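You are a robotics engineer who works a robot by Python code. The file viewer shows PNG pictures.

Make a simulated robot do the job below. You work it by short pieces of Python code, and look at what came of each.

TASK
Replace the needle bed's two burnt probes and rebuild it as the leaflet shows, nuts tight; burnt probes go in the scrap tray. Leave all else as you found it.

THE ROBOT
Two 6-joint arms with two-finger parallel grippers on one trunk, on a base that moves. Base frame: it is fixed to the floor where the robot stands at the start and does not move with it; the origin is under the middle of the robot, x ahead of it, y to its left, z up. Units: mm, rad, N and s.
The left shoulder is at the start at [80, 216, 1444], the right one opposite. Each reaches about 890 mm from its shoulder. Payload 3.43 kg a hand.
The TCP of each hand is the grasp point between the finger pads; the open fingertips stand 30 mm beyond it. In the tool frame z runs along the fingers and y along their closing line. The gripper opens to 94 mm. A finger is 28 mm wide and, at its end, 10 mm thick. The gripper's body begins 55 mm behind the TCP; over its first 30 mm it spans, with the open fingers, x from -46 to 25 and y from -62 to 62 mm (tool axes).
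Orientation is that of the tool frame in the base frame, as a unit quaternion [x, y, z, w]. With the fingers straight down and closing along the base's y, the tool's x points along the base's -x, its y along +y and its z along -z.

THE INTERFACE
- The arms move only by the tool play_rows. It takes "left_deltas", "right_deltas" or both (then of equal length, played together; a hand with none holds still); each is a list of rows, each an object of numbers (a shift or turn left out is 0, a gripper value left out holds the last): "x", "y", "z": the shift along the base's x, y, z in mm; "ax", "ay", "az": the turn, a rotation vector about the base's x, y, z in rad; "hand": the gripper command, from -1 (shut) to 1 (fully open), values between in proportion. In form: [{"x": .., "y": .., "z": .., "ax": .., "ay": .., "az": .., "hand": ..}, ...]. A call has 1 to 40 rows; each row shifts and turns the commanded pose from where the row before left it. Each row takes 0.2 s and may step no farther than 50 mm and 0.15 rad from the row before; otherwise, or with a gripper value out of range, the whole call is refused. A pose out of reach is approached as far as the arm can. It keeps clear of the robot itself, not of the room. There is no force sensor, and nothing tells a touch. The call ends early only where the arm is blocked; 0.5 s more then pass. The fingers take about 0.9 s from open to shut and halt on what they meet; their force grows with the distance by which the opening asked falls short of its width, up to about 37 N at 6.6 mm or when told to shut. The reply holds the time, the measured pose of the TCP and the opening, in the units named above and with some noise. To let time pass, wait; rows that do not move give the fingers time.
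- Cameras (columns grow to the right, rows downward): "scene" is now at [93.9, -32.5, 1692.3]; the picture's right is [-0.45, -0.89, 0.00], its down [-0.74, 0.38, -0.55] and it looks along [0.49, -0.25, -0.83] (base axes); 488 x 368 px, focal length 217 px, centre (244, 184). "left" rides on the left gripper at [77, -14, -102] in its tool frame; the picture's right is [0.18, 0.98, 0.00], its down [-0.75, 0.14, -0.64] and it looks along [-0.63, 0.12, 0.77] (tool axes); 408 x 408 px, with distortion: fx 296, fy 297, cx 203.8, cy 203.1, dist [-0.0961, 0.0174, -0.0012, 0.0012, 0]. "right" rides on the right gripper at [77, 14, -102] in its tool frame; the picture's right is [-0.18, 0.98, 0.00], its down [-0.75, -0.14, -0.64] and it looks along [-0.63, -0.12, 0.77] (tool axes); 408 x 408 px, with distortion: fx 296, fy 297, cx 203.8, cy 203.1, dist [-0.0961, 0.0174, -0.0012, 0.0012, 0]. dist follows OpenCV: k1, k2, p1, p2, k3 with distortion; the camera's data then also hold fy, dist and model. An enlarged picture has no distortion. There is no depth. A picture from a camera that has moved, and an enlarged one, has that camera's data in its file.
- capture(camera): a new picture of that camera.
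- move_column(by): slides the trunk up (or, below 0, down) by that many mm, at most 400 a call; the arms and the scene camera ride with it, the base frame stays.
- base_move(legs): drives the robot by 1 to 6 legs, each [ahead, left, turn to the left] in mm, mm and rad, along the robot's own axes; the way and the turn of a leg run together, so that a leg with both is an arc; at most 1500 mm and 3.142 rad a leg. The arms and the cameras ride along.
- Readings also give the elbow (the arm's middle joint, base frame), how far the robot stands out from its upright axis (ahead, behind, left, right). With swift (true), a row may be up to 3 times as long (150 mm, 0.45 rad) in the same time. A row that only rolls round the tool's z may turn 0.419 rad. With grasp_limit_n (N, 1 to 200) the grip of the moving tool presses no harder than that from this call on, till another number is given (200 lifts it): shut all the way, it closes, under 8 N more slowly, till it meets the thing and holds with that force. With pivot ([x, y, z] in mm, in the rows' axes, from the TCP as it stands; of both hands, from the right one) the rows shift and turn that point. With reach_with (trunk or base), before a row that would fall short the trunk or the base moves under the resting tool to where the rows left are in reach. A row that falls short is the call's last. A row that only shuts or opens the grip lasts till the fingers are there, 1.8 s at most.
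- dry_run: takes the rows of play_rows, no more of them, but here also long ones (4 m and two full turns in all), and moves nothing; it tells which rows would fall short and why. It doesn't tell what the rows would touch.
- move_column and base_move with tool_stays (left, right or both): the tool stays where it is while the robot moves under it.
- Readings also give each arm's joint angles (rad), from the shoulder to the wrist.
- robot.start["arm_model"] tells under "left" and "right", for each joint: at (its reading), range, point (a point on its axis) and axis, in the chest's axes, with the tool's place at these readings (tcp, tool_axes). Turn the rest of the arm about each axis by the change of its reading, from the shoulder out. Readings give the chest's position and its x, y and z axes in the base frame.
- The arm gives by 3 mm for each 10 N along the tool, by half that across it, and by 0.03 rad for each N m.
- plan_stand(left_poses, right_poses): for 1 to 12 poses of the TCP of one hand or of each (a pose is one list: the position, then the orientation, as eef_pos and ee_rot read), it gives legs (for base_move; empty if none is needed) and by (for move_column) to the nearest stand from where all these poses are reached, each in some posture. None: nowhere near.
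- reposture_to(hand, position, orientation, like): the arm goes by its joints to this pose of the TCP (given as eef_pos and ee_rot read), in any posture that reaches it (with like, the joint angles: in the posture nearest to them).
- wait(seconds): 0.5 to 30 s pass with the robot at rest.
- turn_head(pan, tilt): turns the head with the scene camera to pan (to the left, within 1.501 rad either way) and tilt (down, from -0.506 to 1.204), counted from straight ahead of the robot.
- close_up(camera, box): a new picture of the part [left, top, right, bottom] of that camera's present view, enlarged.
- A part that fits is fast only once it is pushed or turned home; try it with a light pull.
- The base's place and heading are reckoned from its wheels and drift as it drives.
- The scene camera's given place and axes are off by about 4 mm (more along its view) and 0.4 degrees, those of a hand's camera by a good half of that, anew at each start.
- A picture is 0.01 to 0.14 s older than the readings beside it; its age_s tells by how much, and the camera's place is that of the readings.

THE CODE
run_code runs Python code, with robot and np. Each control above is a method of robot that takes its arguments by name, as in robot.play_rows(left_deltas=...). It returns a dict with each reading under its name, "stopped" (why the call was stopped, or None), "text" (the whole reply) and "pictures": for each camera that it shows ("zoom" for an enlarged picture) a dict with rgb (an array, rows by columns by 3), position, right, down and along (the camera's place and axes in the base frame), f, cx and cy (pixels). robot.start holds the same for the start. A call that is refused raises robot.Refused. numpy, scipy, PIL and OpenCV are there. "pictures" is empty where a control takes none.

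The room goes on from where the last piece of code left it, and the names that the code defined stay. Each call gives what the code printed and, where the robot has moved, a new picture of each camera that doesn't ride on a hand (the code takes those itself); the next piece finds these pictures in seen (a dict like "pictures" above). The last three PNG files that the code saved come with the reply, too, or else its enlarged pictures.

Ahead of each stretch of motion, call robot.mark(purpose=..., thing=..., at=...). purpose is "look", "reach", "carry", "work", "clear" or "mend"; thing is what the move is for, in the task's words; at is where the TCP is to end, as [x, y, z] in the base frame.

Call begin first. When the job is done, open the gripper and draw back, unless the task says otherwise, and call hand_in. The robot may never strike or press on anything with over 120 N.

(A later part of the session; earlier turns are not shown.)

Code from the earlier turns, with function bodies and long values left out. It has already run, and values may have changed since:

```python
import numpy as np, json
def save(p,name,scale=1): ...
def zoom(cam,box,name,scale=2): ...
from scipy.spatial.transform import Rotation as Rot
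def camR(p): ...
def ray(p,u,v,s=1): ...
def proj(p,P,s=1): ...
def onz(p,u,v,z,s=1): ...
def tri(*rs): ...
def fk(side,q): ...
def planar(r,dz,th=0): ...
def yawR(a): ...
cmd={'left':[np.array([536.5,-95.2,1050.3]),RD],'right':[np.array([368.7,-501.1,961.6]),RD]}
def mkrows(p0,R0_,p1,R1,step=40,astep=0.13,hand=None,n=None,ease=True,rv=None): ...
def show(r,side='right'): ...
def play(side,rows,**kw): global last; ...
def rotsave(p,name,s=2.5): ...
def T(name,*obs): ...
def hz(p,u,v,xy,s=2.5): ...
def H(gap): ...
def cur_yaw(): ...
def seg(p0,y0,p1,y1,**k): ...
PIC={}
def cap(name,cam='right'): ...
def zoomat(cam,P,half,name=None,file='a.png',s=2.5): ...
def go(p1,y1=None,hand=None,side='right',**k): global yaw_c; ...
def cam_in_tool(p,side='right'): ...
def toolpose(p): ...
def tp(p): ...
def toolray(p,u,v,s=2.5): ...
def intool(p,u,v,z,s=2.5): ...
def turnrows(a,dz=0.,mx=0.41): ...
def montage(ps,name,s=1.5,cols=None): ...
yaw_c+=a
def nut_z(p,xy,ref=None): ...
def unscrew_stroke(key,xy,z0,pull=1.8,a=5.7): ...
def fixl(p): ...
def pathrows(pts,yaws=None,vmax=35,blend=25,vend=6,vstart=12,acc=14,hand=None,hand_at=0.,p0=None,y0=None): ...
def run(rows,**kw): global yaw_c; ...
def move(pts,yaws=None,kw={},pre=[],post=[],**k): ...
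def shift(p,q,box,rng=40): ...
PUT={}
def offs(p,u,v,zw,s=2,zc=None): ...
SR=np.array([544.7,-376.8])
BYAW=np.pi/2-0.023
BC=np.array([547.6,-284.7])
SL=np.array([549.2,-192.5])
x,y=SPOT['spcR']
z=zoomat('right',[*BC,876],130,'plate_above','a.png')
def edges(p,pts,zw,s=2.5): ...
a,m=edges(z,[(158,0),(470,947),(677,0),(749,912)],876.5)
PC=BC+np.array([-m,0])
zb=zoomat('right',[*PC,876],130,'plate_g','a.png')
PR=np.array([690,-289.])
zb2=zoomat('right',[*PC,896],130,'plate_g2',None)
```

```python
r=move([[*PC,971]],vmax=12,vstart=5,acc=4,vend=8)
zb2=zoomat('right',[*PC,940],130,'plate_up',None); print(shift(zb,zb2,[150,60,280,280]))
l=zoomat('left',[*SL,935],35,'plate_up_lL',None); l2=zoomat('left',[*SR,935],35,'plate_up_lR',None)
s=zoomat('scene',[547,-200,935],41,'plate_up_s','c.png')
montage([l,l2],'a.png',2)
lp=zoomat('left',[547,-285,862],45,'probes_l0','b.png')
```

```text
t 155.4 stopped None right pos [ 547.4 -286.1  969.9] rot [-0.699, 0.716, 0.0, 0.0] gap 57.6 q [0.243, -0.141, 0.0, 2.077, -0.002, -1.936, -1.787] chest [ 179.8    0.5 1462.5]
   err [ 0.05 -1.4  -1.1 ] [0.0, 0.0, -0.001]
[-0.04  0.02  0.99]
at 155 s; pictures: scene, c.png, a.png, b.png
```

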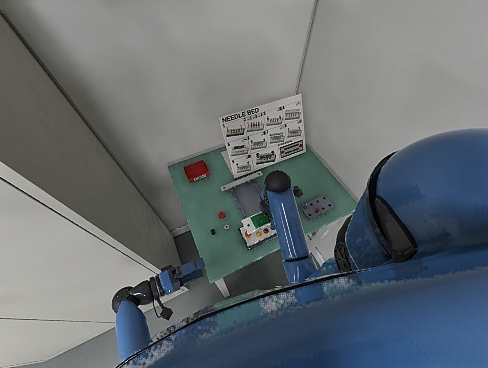

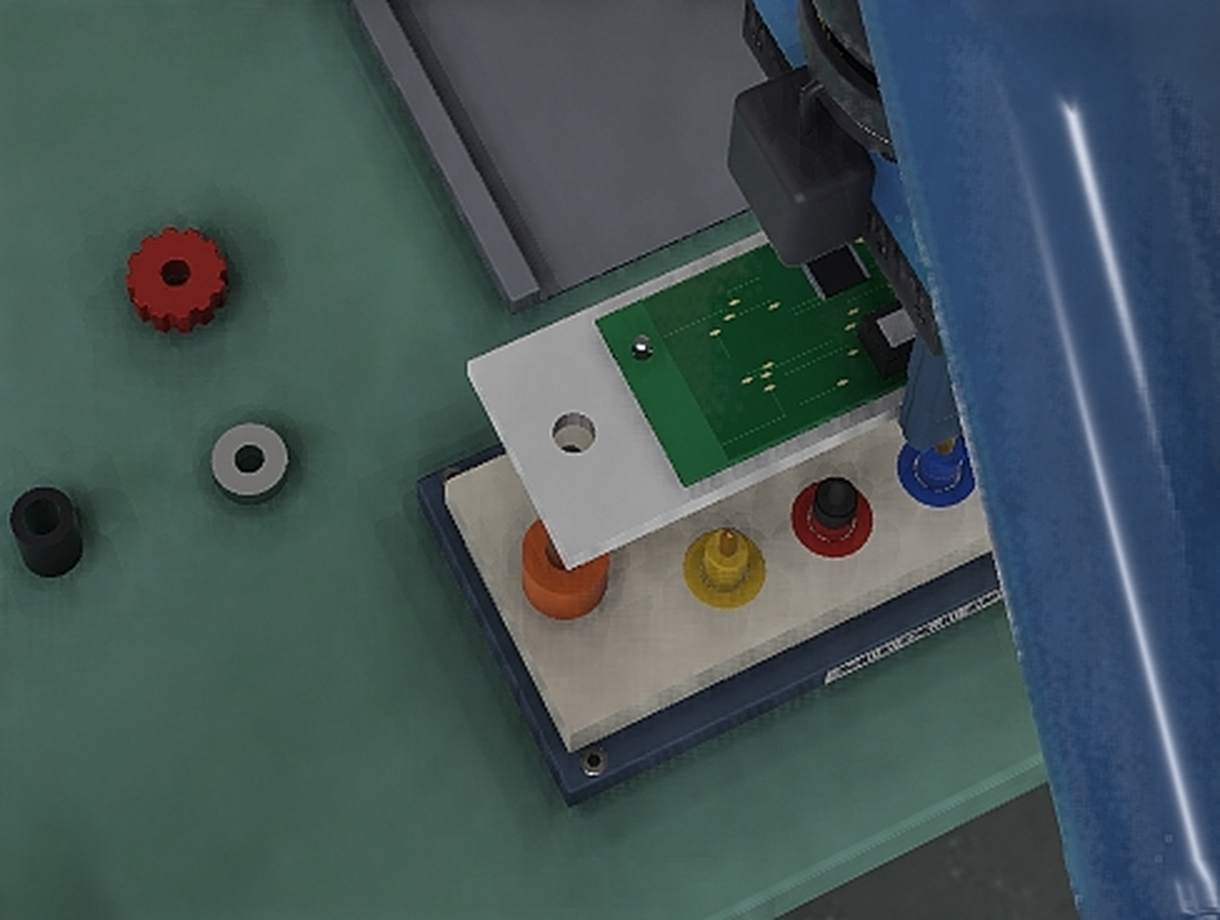

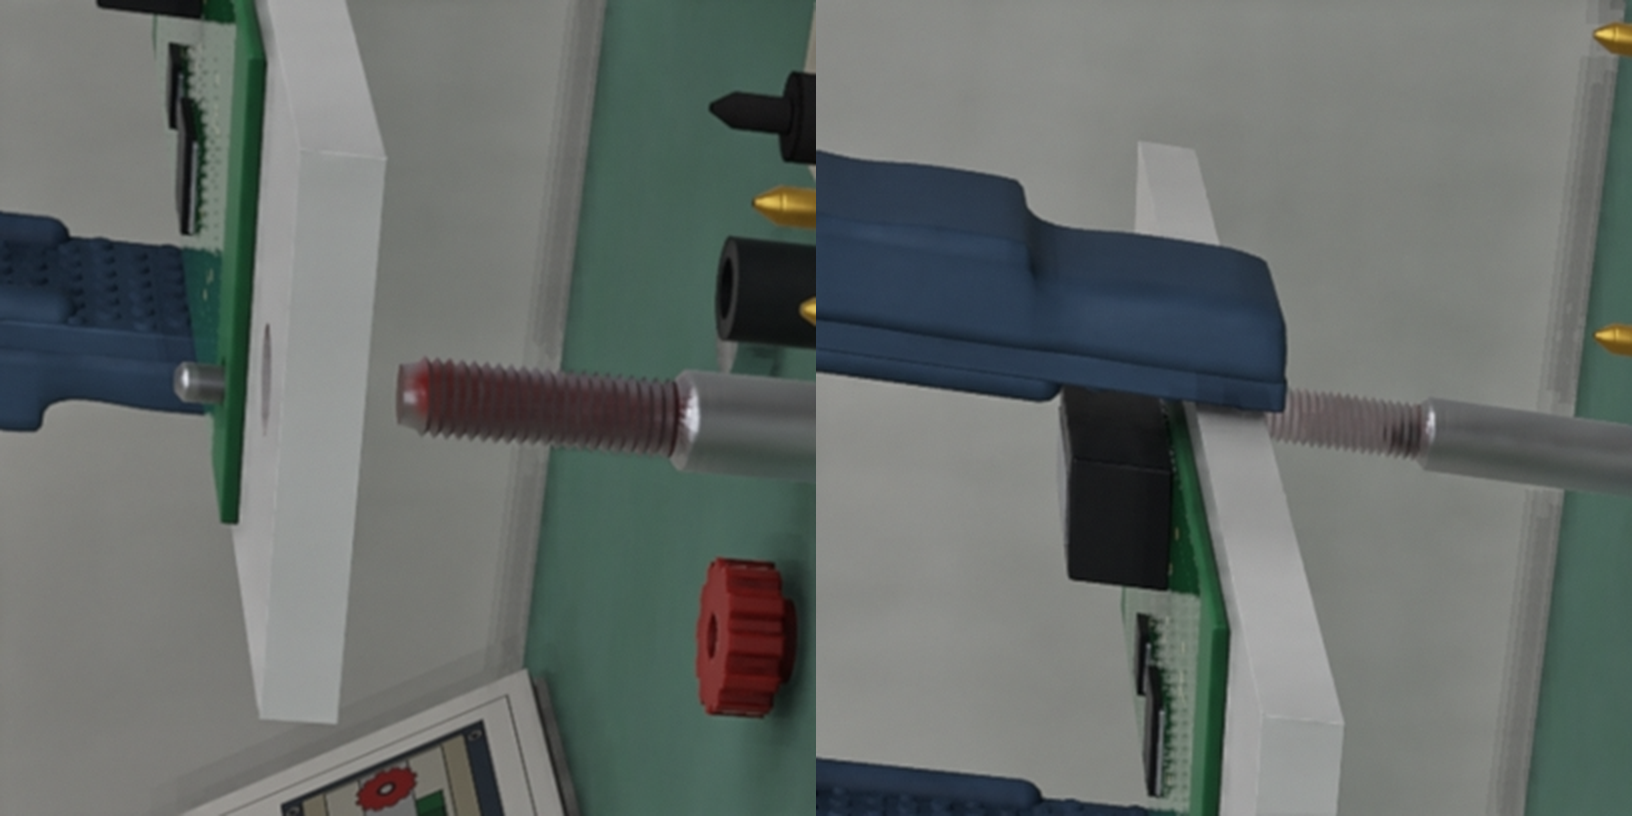

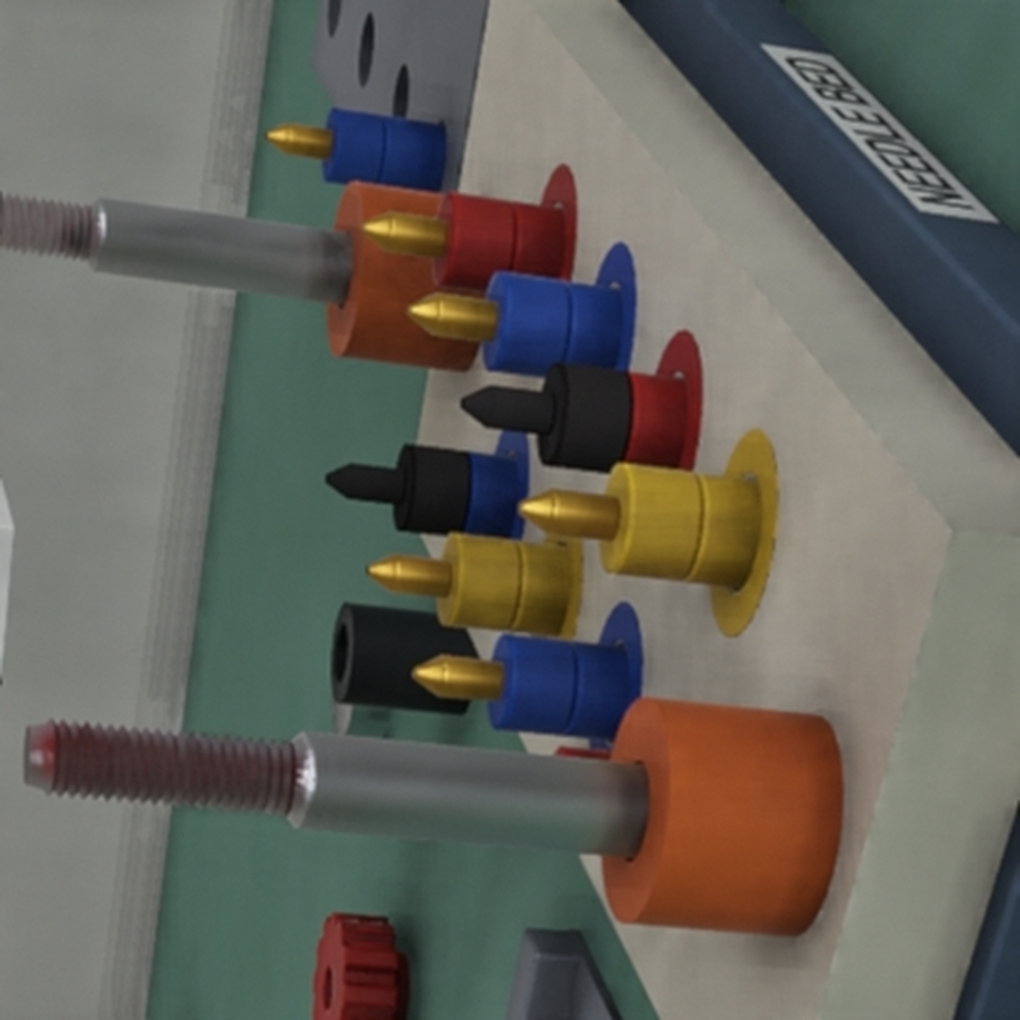

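```python
r=move([[552,-284.7,976],[620,-287,976],[*PR,920],[*PR,863]],blend=[3,35,25],vmax=25,vstart=5,acc=7,vend=4)
l0=zoomat('left',[690,-240,835],50,'plate_rest0_l',None)
r=go([*PR,858.0],n=3)
l=zoomat('left',[690,-240,835],50,'plate_rest1_l',None)
montage([l0,l],'a.png',2)
s=zoomat('scene',[547,-285,850],41,'bed_open_s','b.png')
```

```text
t 158.4 stopped None right pos [ 691.7 -288.9  861.3] rot [-0.699, 0.716, 0.0, 0.0] gap 57.6 q [0.175, 0.236, 0.0, 1.295, -0.002, -1.531, -1.717] chest [ 179.8    0.4 1462.5]
   err [ 1.7  0.1 -1.7] [0.0, 0.0, -0.001]
t 159.3 stopped None right pos [ 690.8 -289.5  857.7] rot [-0.699, 0.716, 0.0, 0.0] gap 57.6 q [0.175, 0.239, 0.0, 1.278, -0.002, -1.515, -1.716] chest [ 179.9    0.5 1462.5]
   err [ 0.8 -0.5 -0.3] [0.0, 0.0, -0.001]
at 159 s; pictures: scene, a.png, b.png
```

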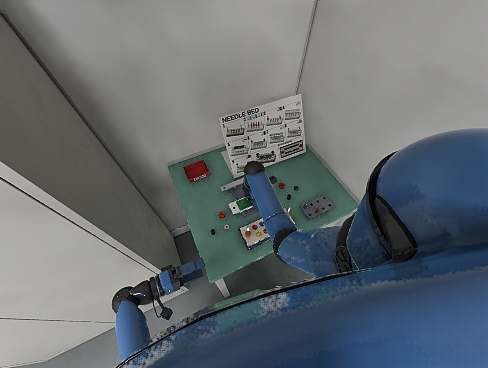

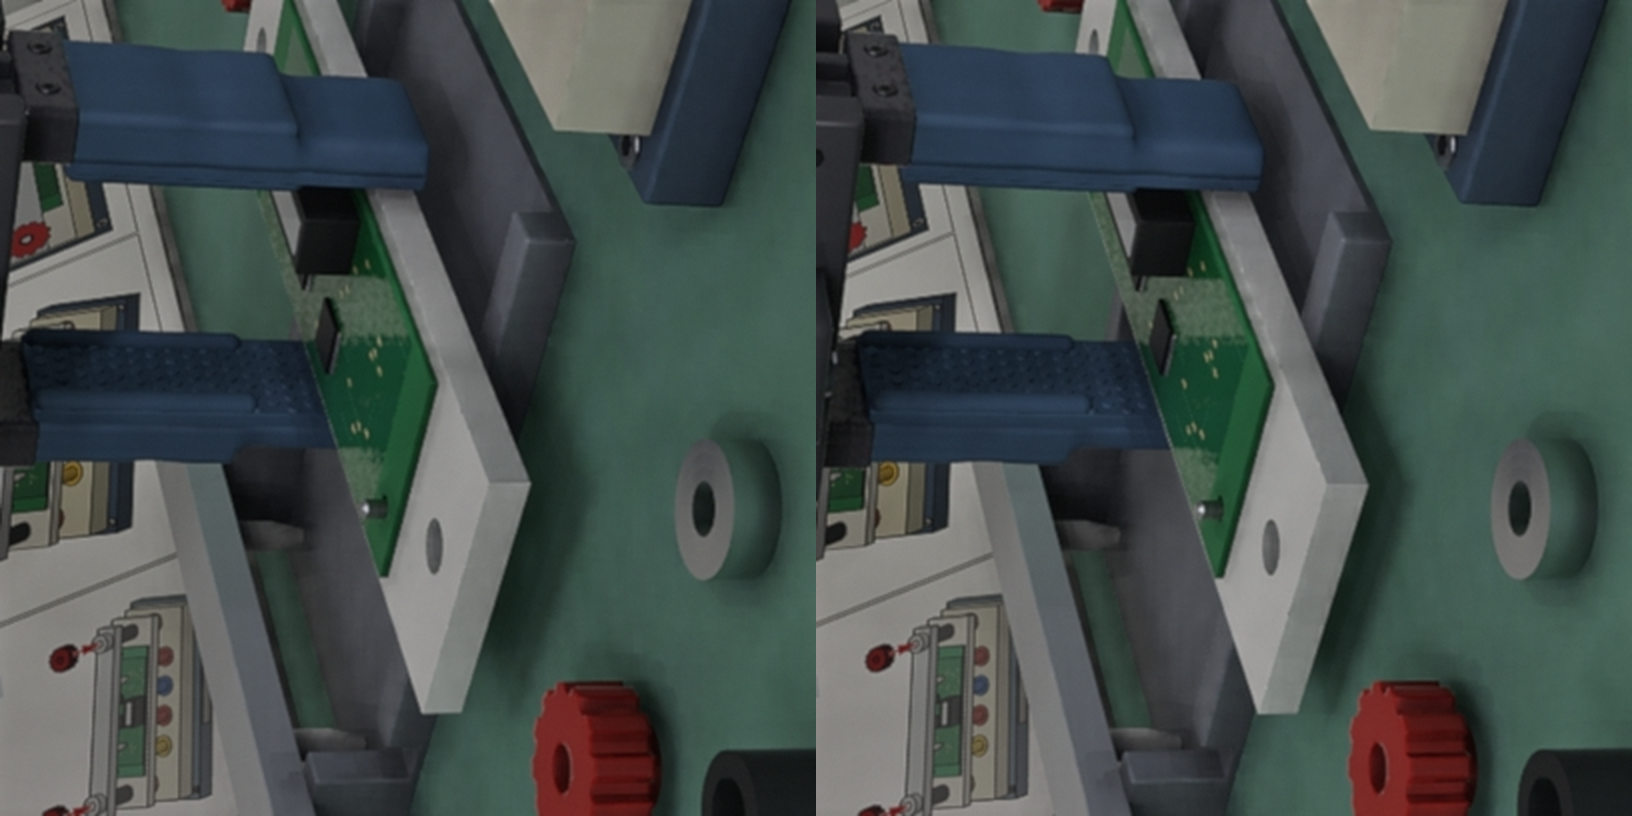

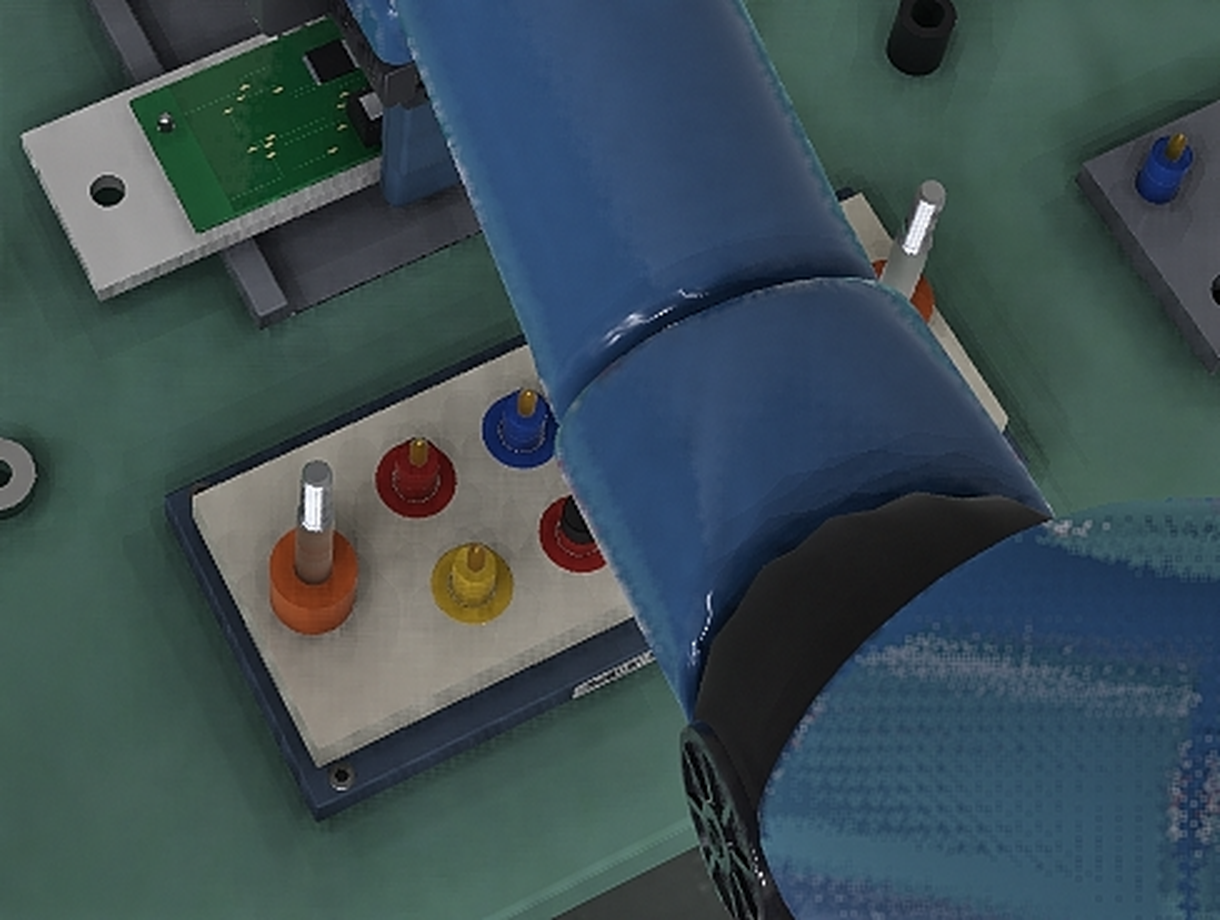

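```python
PIC['plate_rest_r']=zoomat('right',[*PR,835],130,None,None)
robot.mark(purpose='clear',thing='plate with the board',at=[*PR,900])
r=run([dict(hand=H(72))])
PUT['plate']=dict(cmd=cmd['right'][0].copy(),yaw=yaw_c,pic=zoomat('right',[*PR,835],130,None,None))
print('shift on release',shift(PIC['plate_rest_r'],PUT['plate']['pic'],[150,30,280,280]))
s=PIC['bed_open_s']
a=onz(s,317,473,935.2,2.5); b=onz(s,930,193,935.2,2.5); print(a,b,np.linalg.norm(a-b))
mid=(a+b)/2; ey=(a-b)/np.linalg.norm(a-b); ex=np.cross(ey,[0,0,1])
for n,q in dict(F1=(472,582),B1=(415,478),F2=(581,533),B2=(523,428),orangeL=(314,590)).items():
    P=onz(s,*q,847.6,2.5); print(n,(P-mid)@ex,(P-mid)@ey)
lp=PIC['probes_l0']
for n,q in dict(F1=(519,509),F2=(461,404),F3=(408,312),F4=(363,229),B2=(412,676),B3=(367,572),B4=(326,480)).items():
    print(n,onz(lp,*q,875.5,2.5))
print('studL',hz(lp,25,755,[548.3,-193]))
```

```text
t 160.3 stopped None right pos [ 690.5 -290.5  857.2] rot [-0.699, 0.716, 0.0, 0.0] gap 71.7 q [0.175, 0.237, 0.0, 1.278, -0.002, -1.515, -1.717] chest [ 179.7    0.6 1462.5]
   err [ 0.5 -1.5 -0.8] [0.0, 0.0, -0.001]
shift on release [-3.65  2.99  0.98]
[ 551.35 -189.91  935.2 ] [ 548.29 -373.59  935.2 ] 183.7070978667812
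F1 -15.831577707112837 49.98925621559126
B1 18.315696575012854 50.188710032619305
F2 -16.4615201807546 15.74004575545006
B2 18.37451914500694 15.399949506561907
orangeL 1.1858779028186615 90.60527017774815
F1 [ 529.86 -237.11  875.5 ]
F2 [ 528.94 -271.14  875.5 ]
F3 [ 528.38 -305.92  875.5 ]
F4 [ 527.34 -339.45  875.5 ]
B2 [ 564.03 -272.48  875.5 ]
B3 [ 562.74 -305.95  875.5 ]
B4 [ 561.73 -339.56  875.5 ]
studL [ 547.05 -193.52  936.62]
at 160 s; pictures: scene, 337_zoom.png, 340_zoom.png
```

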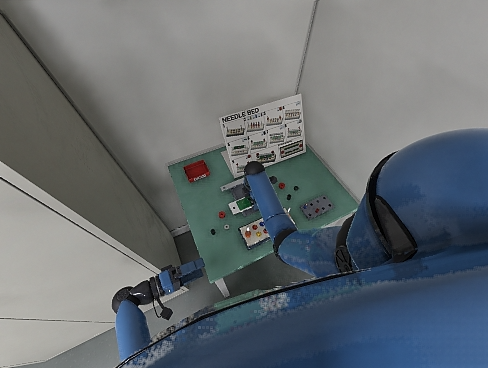

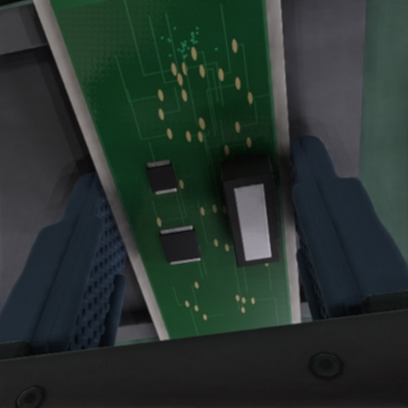

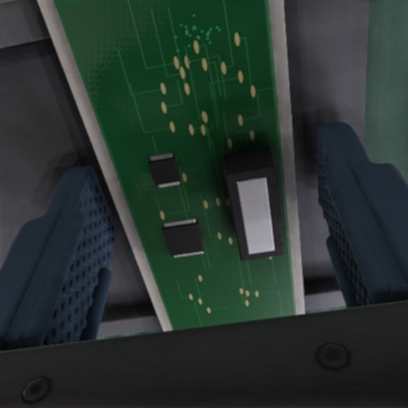

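```python
st=zoomat('scene',[960,-120,835],41,'tray_s','c.png')
F2=np.array([530.5,-267.4]); B4=np.array([563.1,-336.0])
robot.mark(purpose='reach',thing='burnt red probe',at=[*F2,884])
r=move([[*PR,915],[610,-278,968],[*F2,968]],blend=[25,35],vend=8,hand=H(22),hand_at=0.45)
save(cap('bed_open'),'a.png',2.5); PIC['bed_open']['cmd']=(cmd['right'][0].copy(),cmd['right'][1])
z=zoomat('right',[*F2,865],90,'F2_a','b.png')
```

```text
t 162.5 stopped None right pos [ 529.6 -268.7  965.8] rot [-0.698, 0.716, -0.001, 0.002] gap 22.6 q [0.201, -0.204, 0.0, 2.124, 0.002, -1.916, -1.742] chest [ 179.3    0.6 1462.5]
   err [-0.9 -1.3 -2.2] [0.0014, -0.0043, -0.0025]
at 163 s; pictures: scene, c.png, a.png, b.png
```

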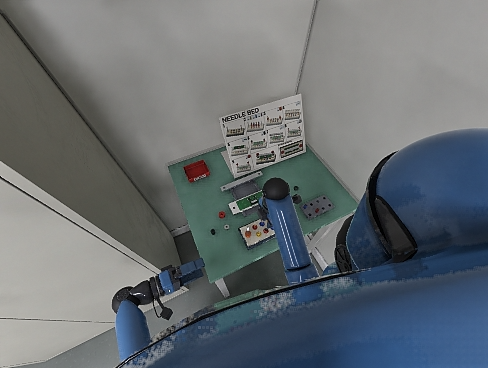

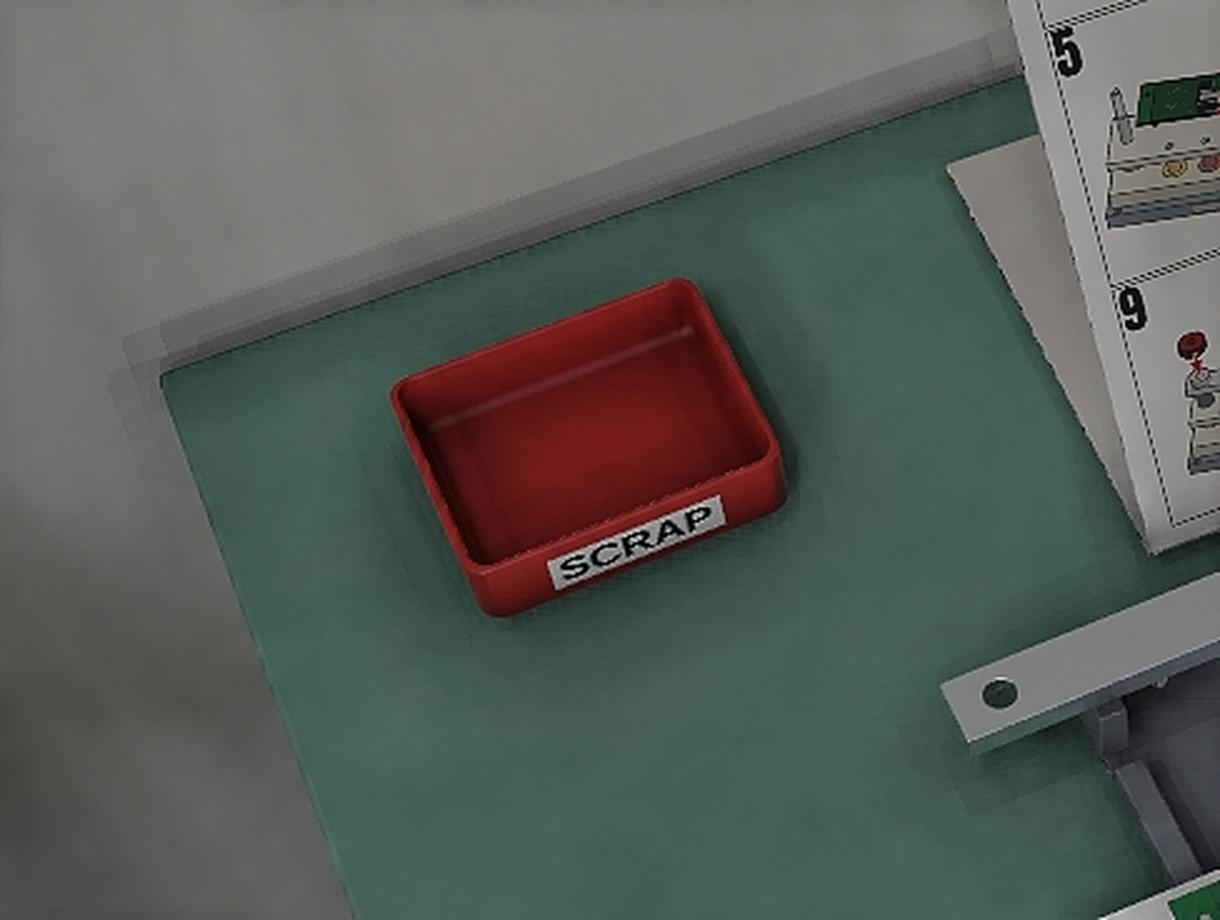

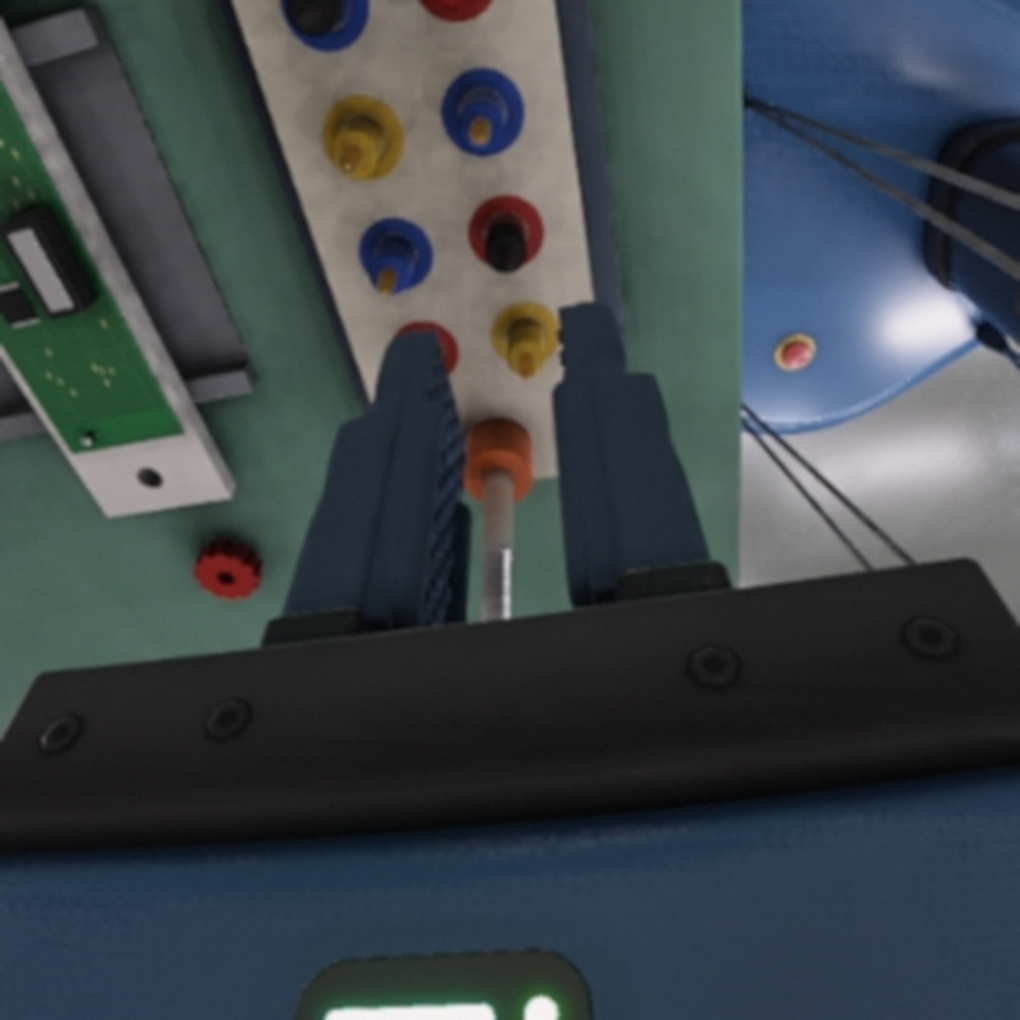

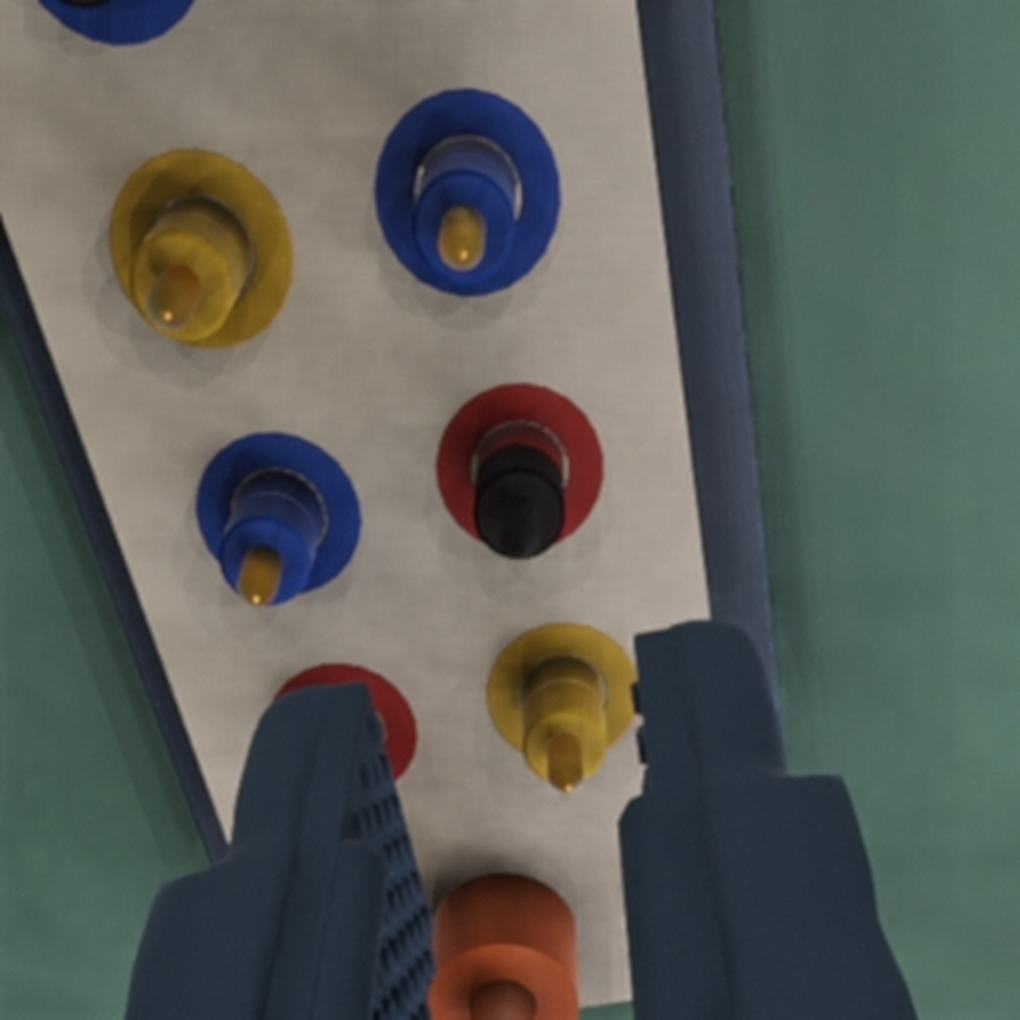

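```python
print('F2',offs(z,520,466,847.6,2.5),'F3',offs(z,468,191,847.6,2.5),'B2',offs(z,278,514,847.6,2.5),'B3',offs(z,201,247,847.6,2.5))
hb=onz(st,1000,693,851.8,2.5); bias=np.array([801.3,-198.5,0])-hb*[1,1,0]; print('bias',bias)
for zr in (845,850,855): print(zr,[np.round(onz(st,*q,zr,2.5)+bias,1).tolist() for q in [(387,385),(688,273),(474,581),(785,456)]])
print('foot',[np.round(onz(st,*q,818,2.5)+bias,1).tolist() for q in [(492,622),(793,506)]])
r=robot.move_column(by=-48); last=r; show(r); show(r,'left')
cmd['right'][0][2]-=48; cmd['left'][0][2]-=48
z=zoomat('right',[*F2,865],70,'F2_b',None); l=zoomat('left',[*F2,868],40,'F2_b_l',None)
montage([l,z],'a.png',2)
```

```text
F2 (array([-0.23, -0.98]), array([0.98, 0.21])) F3 (array([33.84, -1.02]), array([  0.24, -33.85])) B2 (array([ -0.56, -35.25]), array([35.26, -0.25])) B3 (array([ 33.83, -35.22]), array([ 34.43, -34.63]))
bias [-3.49 -2.69  0.  ]
845 [[1012.7, -64.0, 845.0], [1013.2, -172.9, 845.0], [922.1, -64.3, 845.0], [924.0, -173.6, 845.0]]
850 [[1008.4, -63.9, 850.0], [1008.9, -172.1, 850.0], [918.4, -64.1, 850.0], [920.2, -172.8, 850.0]]
855 [[1004.1, -63.7, 855.0], [1004.6, -171.3, 855.0], [914.6, -63.9, 855.0], [916.4, -172.0, 855.0]]
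foot [[924.0, -65.2, 818.0], [923.3, -172.5, 818.0]]
t 163.7 stopped None right pos [ 528.9 -268.1  920.2] rot [-0.698, 0.716, 0.0, 0.001] gap 22.6 q [0.199, -0.202, 0.0, 2.122, 0.002, -1.918, -1.74] chest [ 180.1    0.5 1413. ]
t 163.7 stopped None left pos [487.6  40.7 899.1] rot [-0.002, 0.781, -0.625, 0.003] gap 93.8 q [0.106, -0.295, 0.0, 1.63, 1.333, -1.618, -0.255] chest [ 180.1    0.5 1413. ]
at 164 s; pictures: scene, a.png
```

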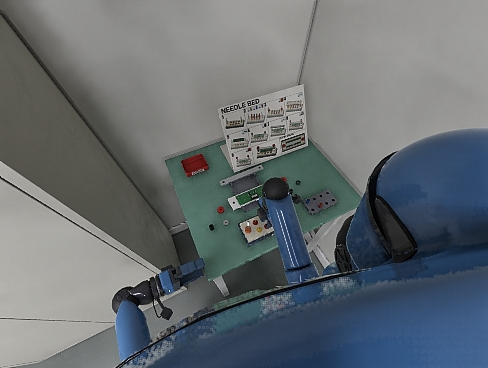

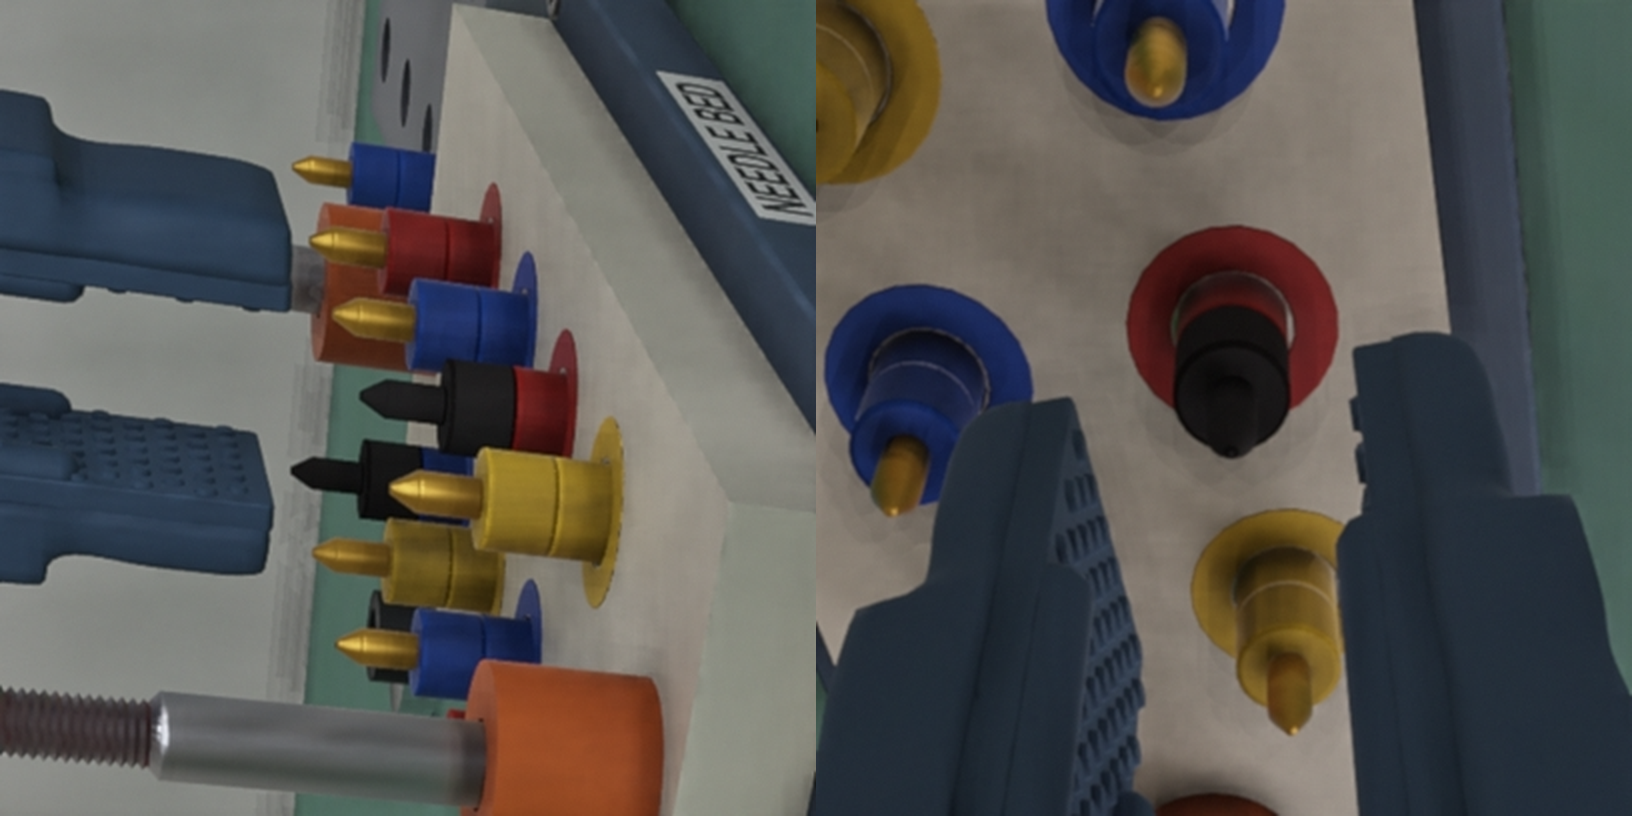

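```python
ft=(hz(l,290,308,[519.5,-253.3],2)[2]+hz(l,272,505,[542,-253.7],2)[2])/2; tip=hz(l,360,398,F2,2)[2]; ring=hz(l,565,402,F2,2)[2]
print('fingertips',ft,'tip',tip,'ring',ring,'body top',hz(l,445,408,F2,2)[2])
q,b=offs(z,416,325,847.6); print(q,b, offs(z,415,452,875.5))
```

```text
fingertips 887.6438222194602 tip 875.5298581587303 ring 847.3228098229546 body top 863.8738222163389
[-0.03 -0.89] [0.89 0.01] (array([-0.34, -0.92]), array([0.93, 0.32]))
at 164 s; pictures: none, as the robot has not moved
```

```python
F2=F2+b
r=move([[*F2,910],[*F2,883]],blend=4,vmax=14,vstart=8,vend=3,post=[dict(),dict(hand=-1)])
z1=zoomat('right',[*F2,862],70,'F2_g',None); l1=zoomat('left',[*F2,868],40,'F2_g_l',None)
robot.mark(purpose='work',thing='pull the burnt red probe',at=[*F2,915])
r=move([[*F2,913]],vmax=8,vstart=2.5,acc=2.5,vend=6)
z=zoomat('right',[*F2,870],70,'F2_up',None); l=zoomat('left',[*F2,868],40,'F2_up_l',None)
montage([l1,z1,l,z],'a.png',1.7,2)
```

```text
t 165.6 stopped None right pos [ 532.1 -267.7  881.7] rot [-0.699, 0.716, 0.001, 0.0] gap 10.7 q [0.195, -0.216, 0.0, 2.016, 0.002, -1.799, -1.738] chest [ 180.4    0.5 1413. ]
   err [ 0.71 -0.31 -1.3 ] [0.0014, 0.0014, -0.001]
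t 167.0 stopped None right pos [ 531.2 -268.8  911.8] rot [-0.699, 0.716, 0.001, 0.0] gap 10.7 q [0.197, -0.204, 0.0, 2.101, 0.002, -1.897, -1.738] chest [ 180.4    0.6 1413. ]
   err [-0.19 -1.41 -1.2 ] [0.0014, 0.0014, -0.001]
at 167 s; pictures: scene, a.png
```

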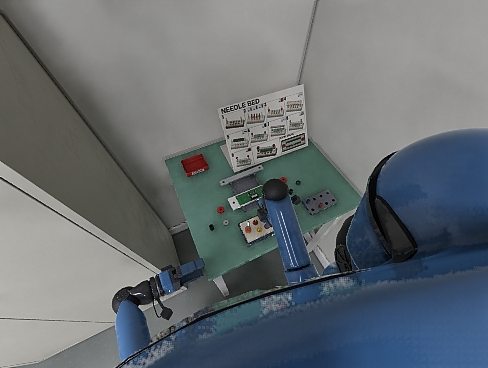

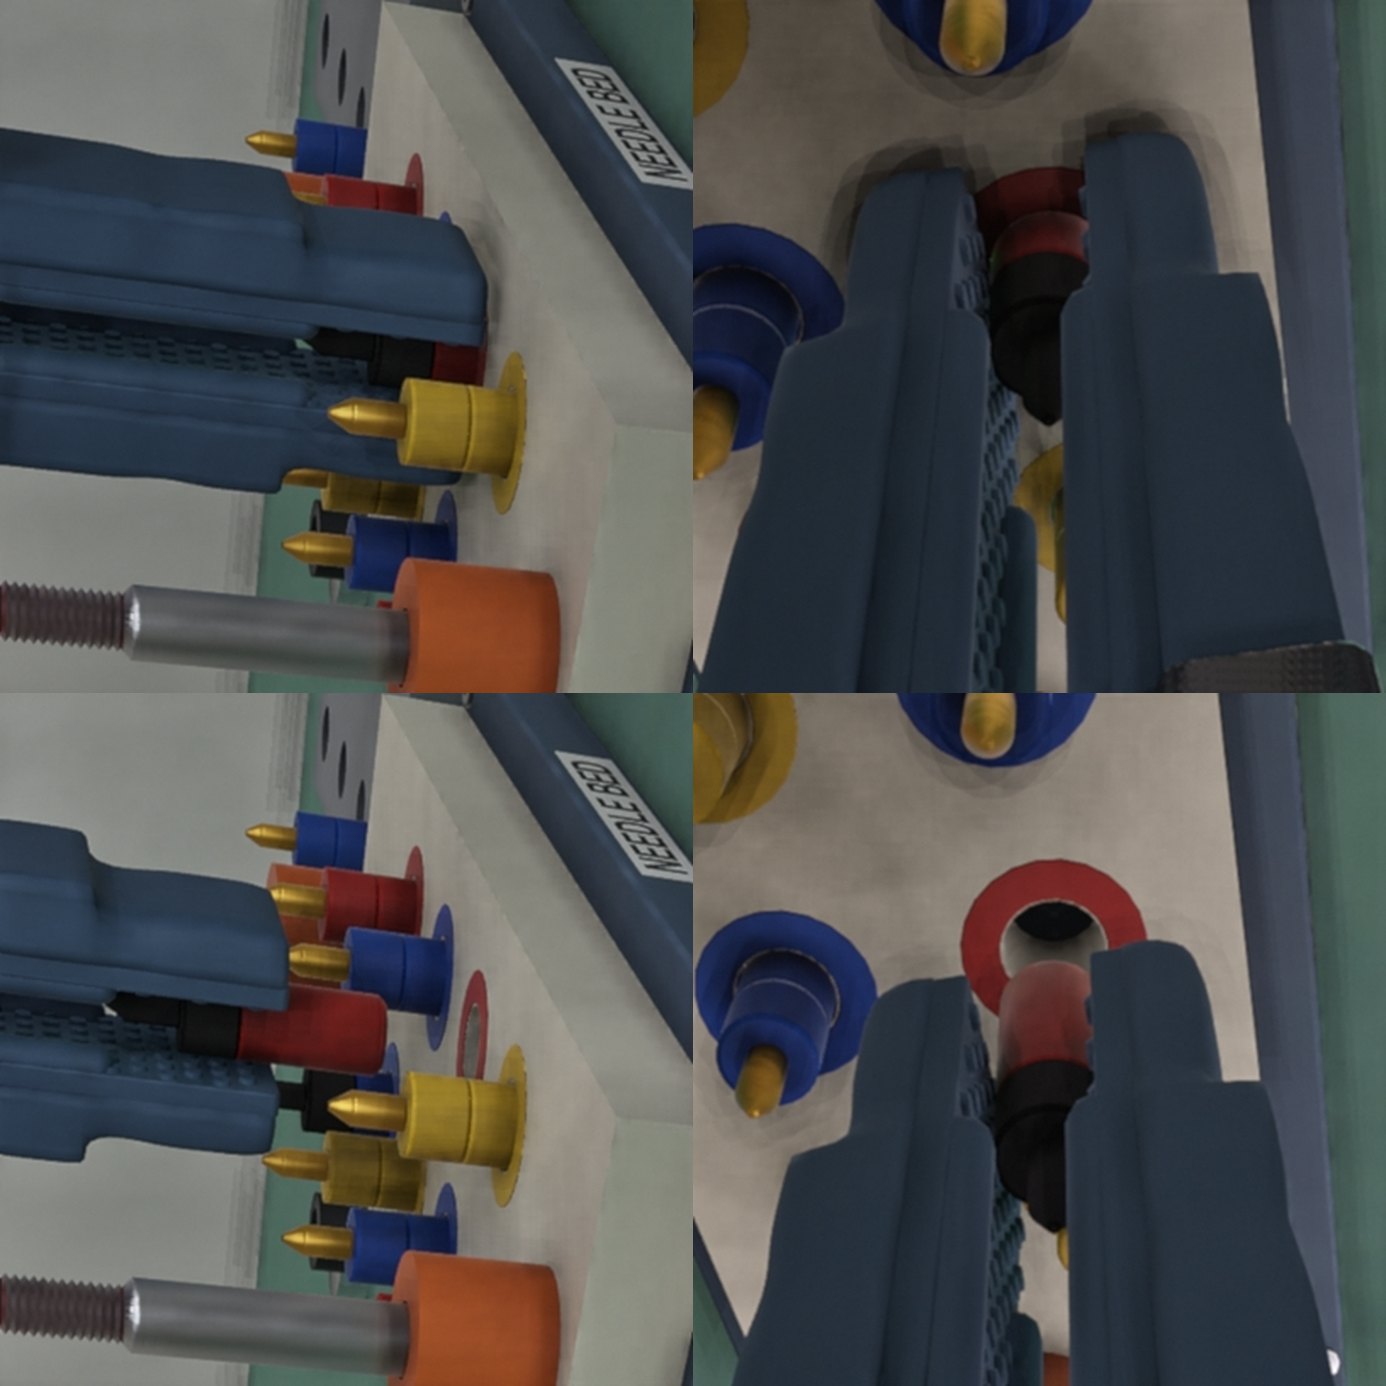

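```python
tilt_c=0.
def ori(yaw,tilt,az=0.14): return Rot.from_rotvec(-tilt*np.array([-np.sin(az),np.cos(az),0]))*yawR(yaw)
def pathrows5(pts,vmax=35,blend=25,vend=6,vstart=12,acc=14,hand=None,hand_at=0.):
    Q=[np.r_[cmd['right'][0],yaw_c,tilt_c]]+[np.array(p,float) for p in pts]; P=[q[:3] for q in Q]
    dense=[Q[0]]
    def line(a,b):
        for t in np.linspace(0,1,40)[1:]: dense.append(a+(b-a)*t)
    for i in range(1,len(Q)):
        if i==len(Q)-1: line(dense[-1].copy(),Q[i]); break
        l0=np.linalg.norm(P[i]-P[i-1]); l1=np.linalg.norm(P[i+1]-P[i]); b=blend[i-1] if isinstance(blend,(list,tuple)) else blend
        a=Q[i]+(Q[i-1]-Q[i])*min(0.5,b/max(l0,1e-6)); c=Q[i]+(Q[i+1]-Q[i])*min(0.5,b/max(l1,1e-6))
        line(dense[-1].copy(),a)
        for t in np.linspace(0,1,20)[1:]: dense.append((1-t)**2*a+2*t*(1-t)*Q[i]+t*t*c)
    D=np.array(dense); d=np.diff(D,axis=0); ds=np.linalg.norm(d[:,:3],axis=1); s=np.r_[0,np.cumsum(ds)]; sm=(s[1:]+s[:-1])/2
    v=np.minimum(vmax,np.minimum(np.sqrt(vstart**2+2*acc*sm),np.sqrt(vend**2+acc*(s[-1]-sm))))
    dt=np.maximum(ds/v,np.hypot(d[:,3],d[:,4])/0.14)+1e-9; t=np.r_[0,np.cumsum(dt)]
    n=int(np.ceil(t[-1])); tt=np.linspace(0,t[-1],n+1); W=np.array([np.interp(tt,t,D[:,k]) for k in range(5)]).T
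    rows=[]
    for a,b in zip(W[:-1],W[1:]):
        rv=(ori(b[3],b[4])*ori(a[3],a[4]).inv()).as_rotvec(); dp=b[:3]-a[:3]
        rows.append(dict(x=float(dp[0]),y=float(dp[1]),z=float(dp[2]),ax=float(rv[0]),ay=float(rv[1]),az=float(rv[2])))
    if hand is not None: rows[min(n-1,int(hand_at*n))]['hand']=float(hand)
    return rows
def move5(pts,post=[],check=True,**k):
    global yaw_c,tilt_c
    rows=pathrows5(pts,**k)+post
    if check:
        t=robot.dry_run(right_deltas=rows)['text']
        if 'every row' not in t: print(t); return None
    r=play('right',rows); yaw_c,tilt_c=pts[-1][3],pts[-1][4]; return r
def tray_tcp(x,y,z,th=0.8): return np.array([x,y,z+2.3])-30*ori(0.14,th).as_matrix()[:,2]
T1=tray_tcp(963,-100,843); print(T1)
print(robot.dry_run(right_deltas=pathrows5([[*F2,942,BYAW,0],[620,-255,942,1.3,0.05],[830,-140,930,0.35,0.65],[*(T1+[-22,-3,30]),0.14,0.8],[*T1,0.14,0.8]],blend=[12,40,40,15]))['text'])
robot.mark(purpose='carry',thing='burnt red probe to the scrap tray',at=T1.tolist())
r=move5([[*F2,942,BYAW,0],[620,-255,942,1.3,0.05],[830,-140,930,0.35,0.65],[*(T1+[-22,-3,30]),0.14,0.8]],blend=[12,40,40],vend=8)
save(cap('tray1'),'a.png',2); s=zoomat('scene',[940,-120,850],41,None,'b.png',2); l=zoomat('left',[940,-110,860],50,None,'c.png',2)
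```

```text
[ 941.69 -103.    866.2 ]
every row is in reach
t 170.7 stopped None right pos [ 917.6 -107.4  894.3] rot [-0.066, 0.918, 0.027, 0.389] gap 10.7 q [-0.166, 0.508, 0.0, 0.937, -0.035, -0.644, 0.044] chest [ 180.4    0.5 1413. ]
   err [-2.09 -1.4  -1.9 ] [-0.0015, -0.0017, 0.0028]
at 171 s; pictures: scene, a.png, b.png, c.png
```

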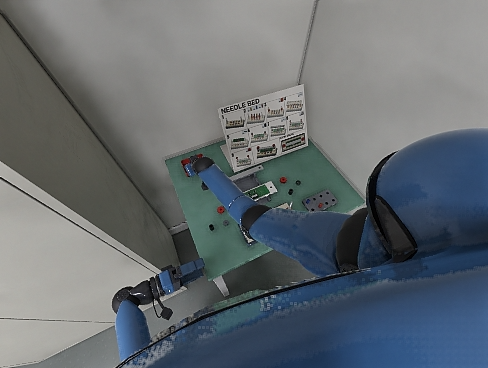

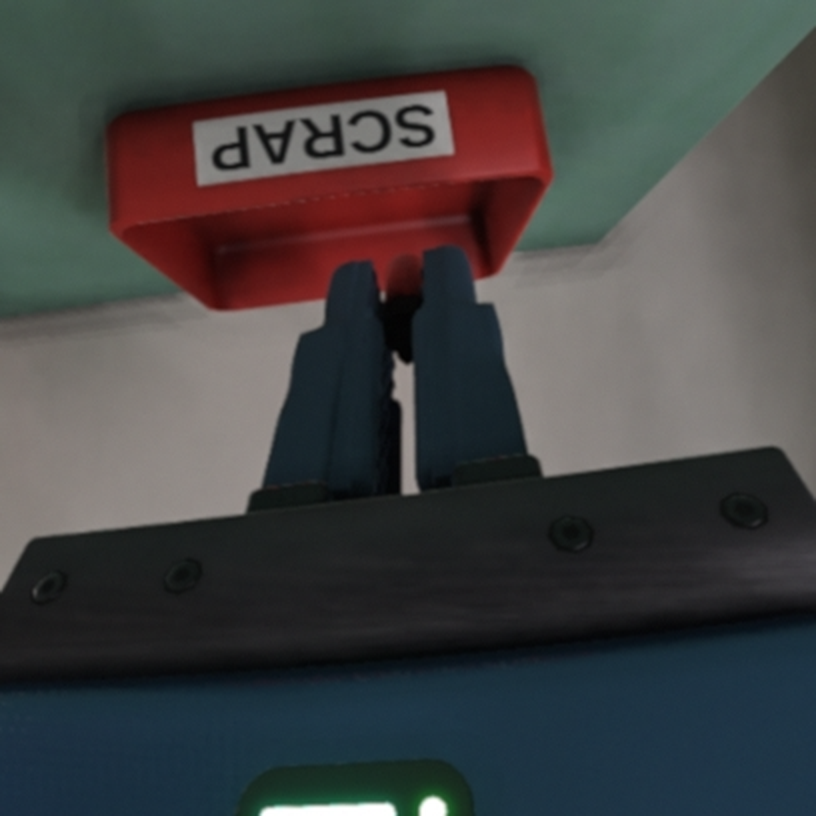

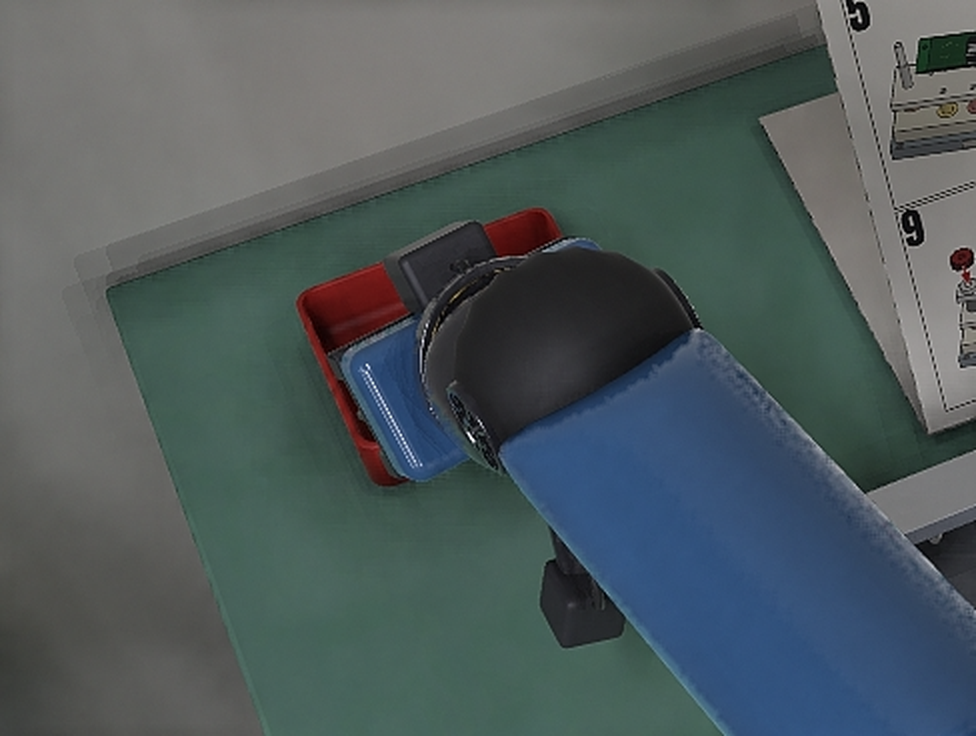

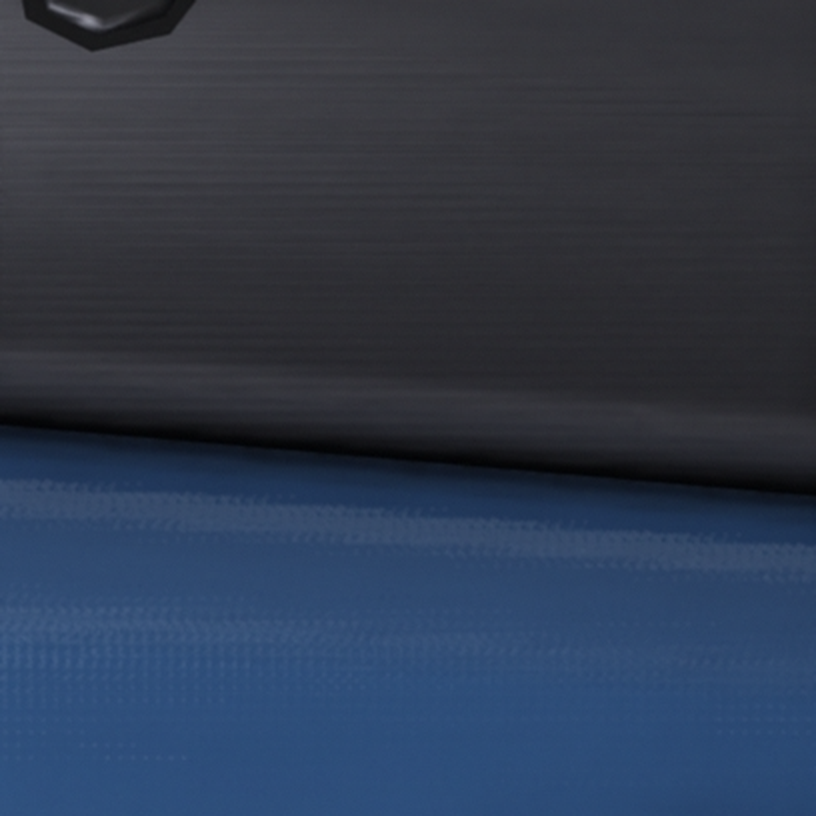

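```python
p=PIC['tray1']
f1,f2=onz(p,130,113,818,2),onz(p,515,66,818,2); print(f1,f2)
for q in [(130,226),(535,175)]:
    o,d=ray(p,*q,2); print(o+d*((f1[0]+f2[0])/2-1-o[0])/d[0])
print([onz(p,*q,847,2) for q in [(220,309),(490,275)]])
```

```text
[ 923.5  -166.58  818.  ] [924.44 -69.72 818.  ]
[ 922.97 -168.06  847.74]
[922.97 -69.98 848.12]
[array([1005.79, -171.11,  847.  ]), array([1007.15,  -68.15,  847.  ])]
at 171 s; pictures: none, as the robot has not moved
```

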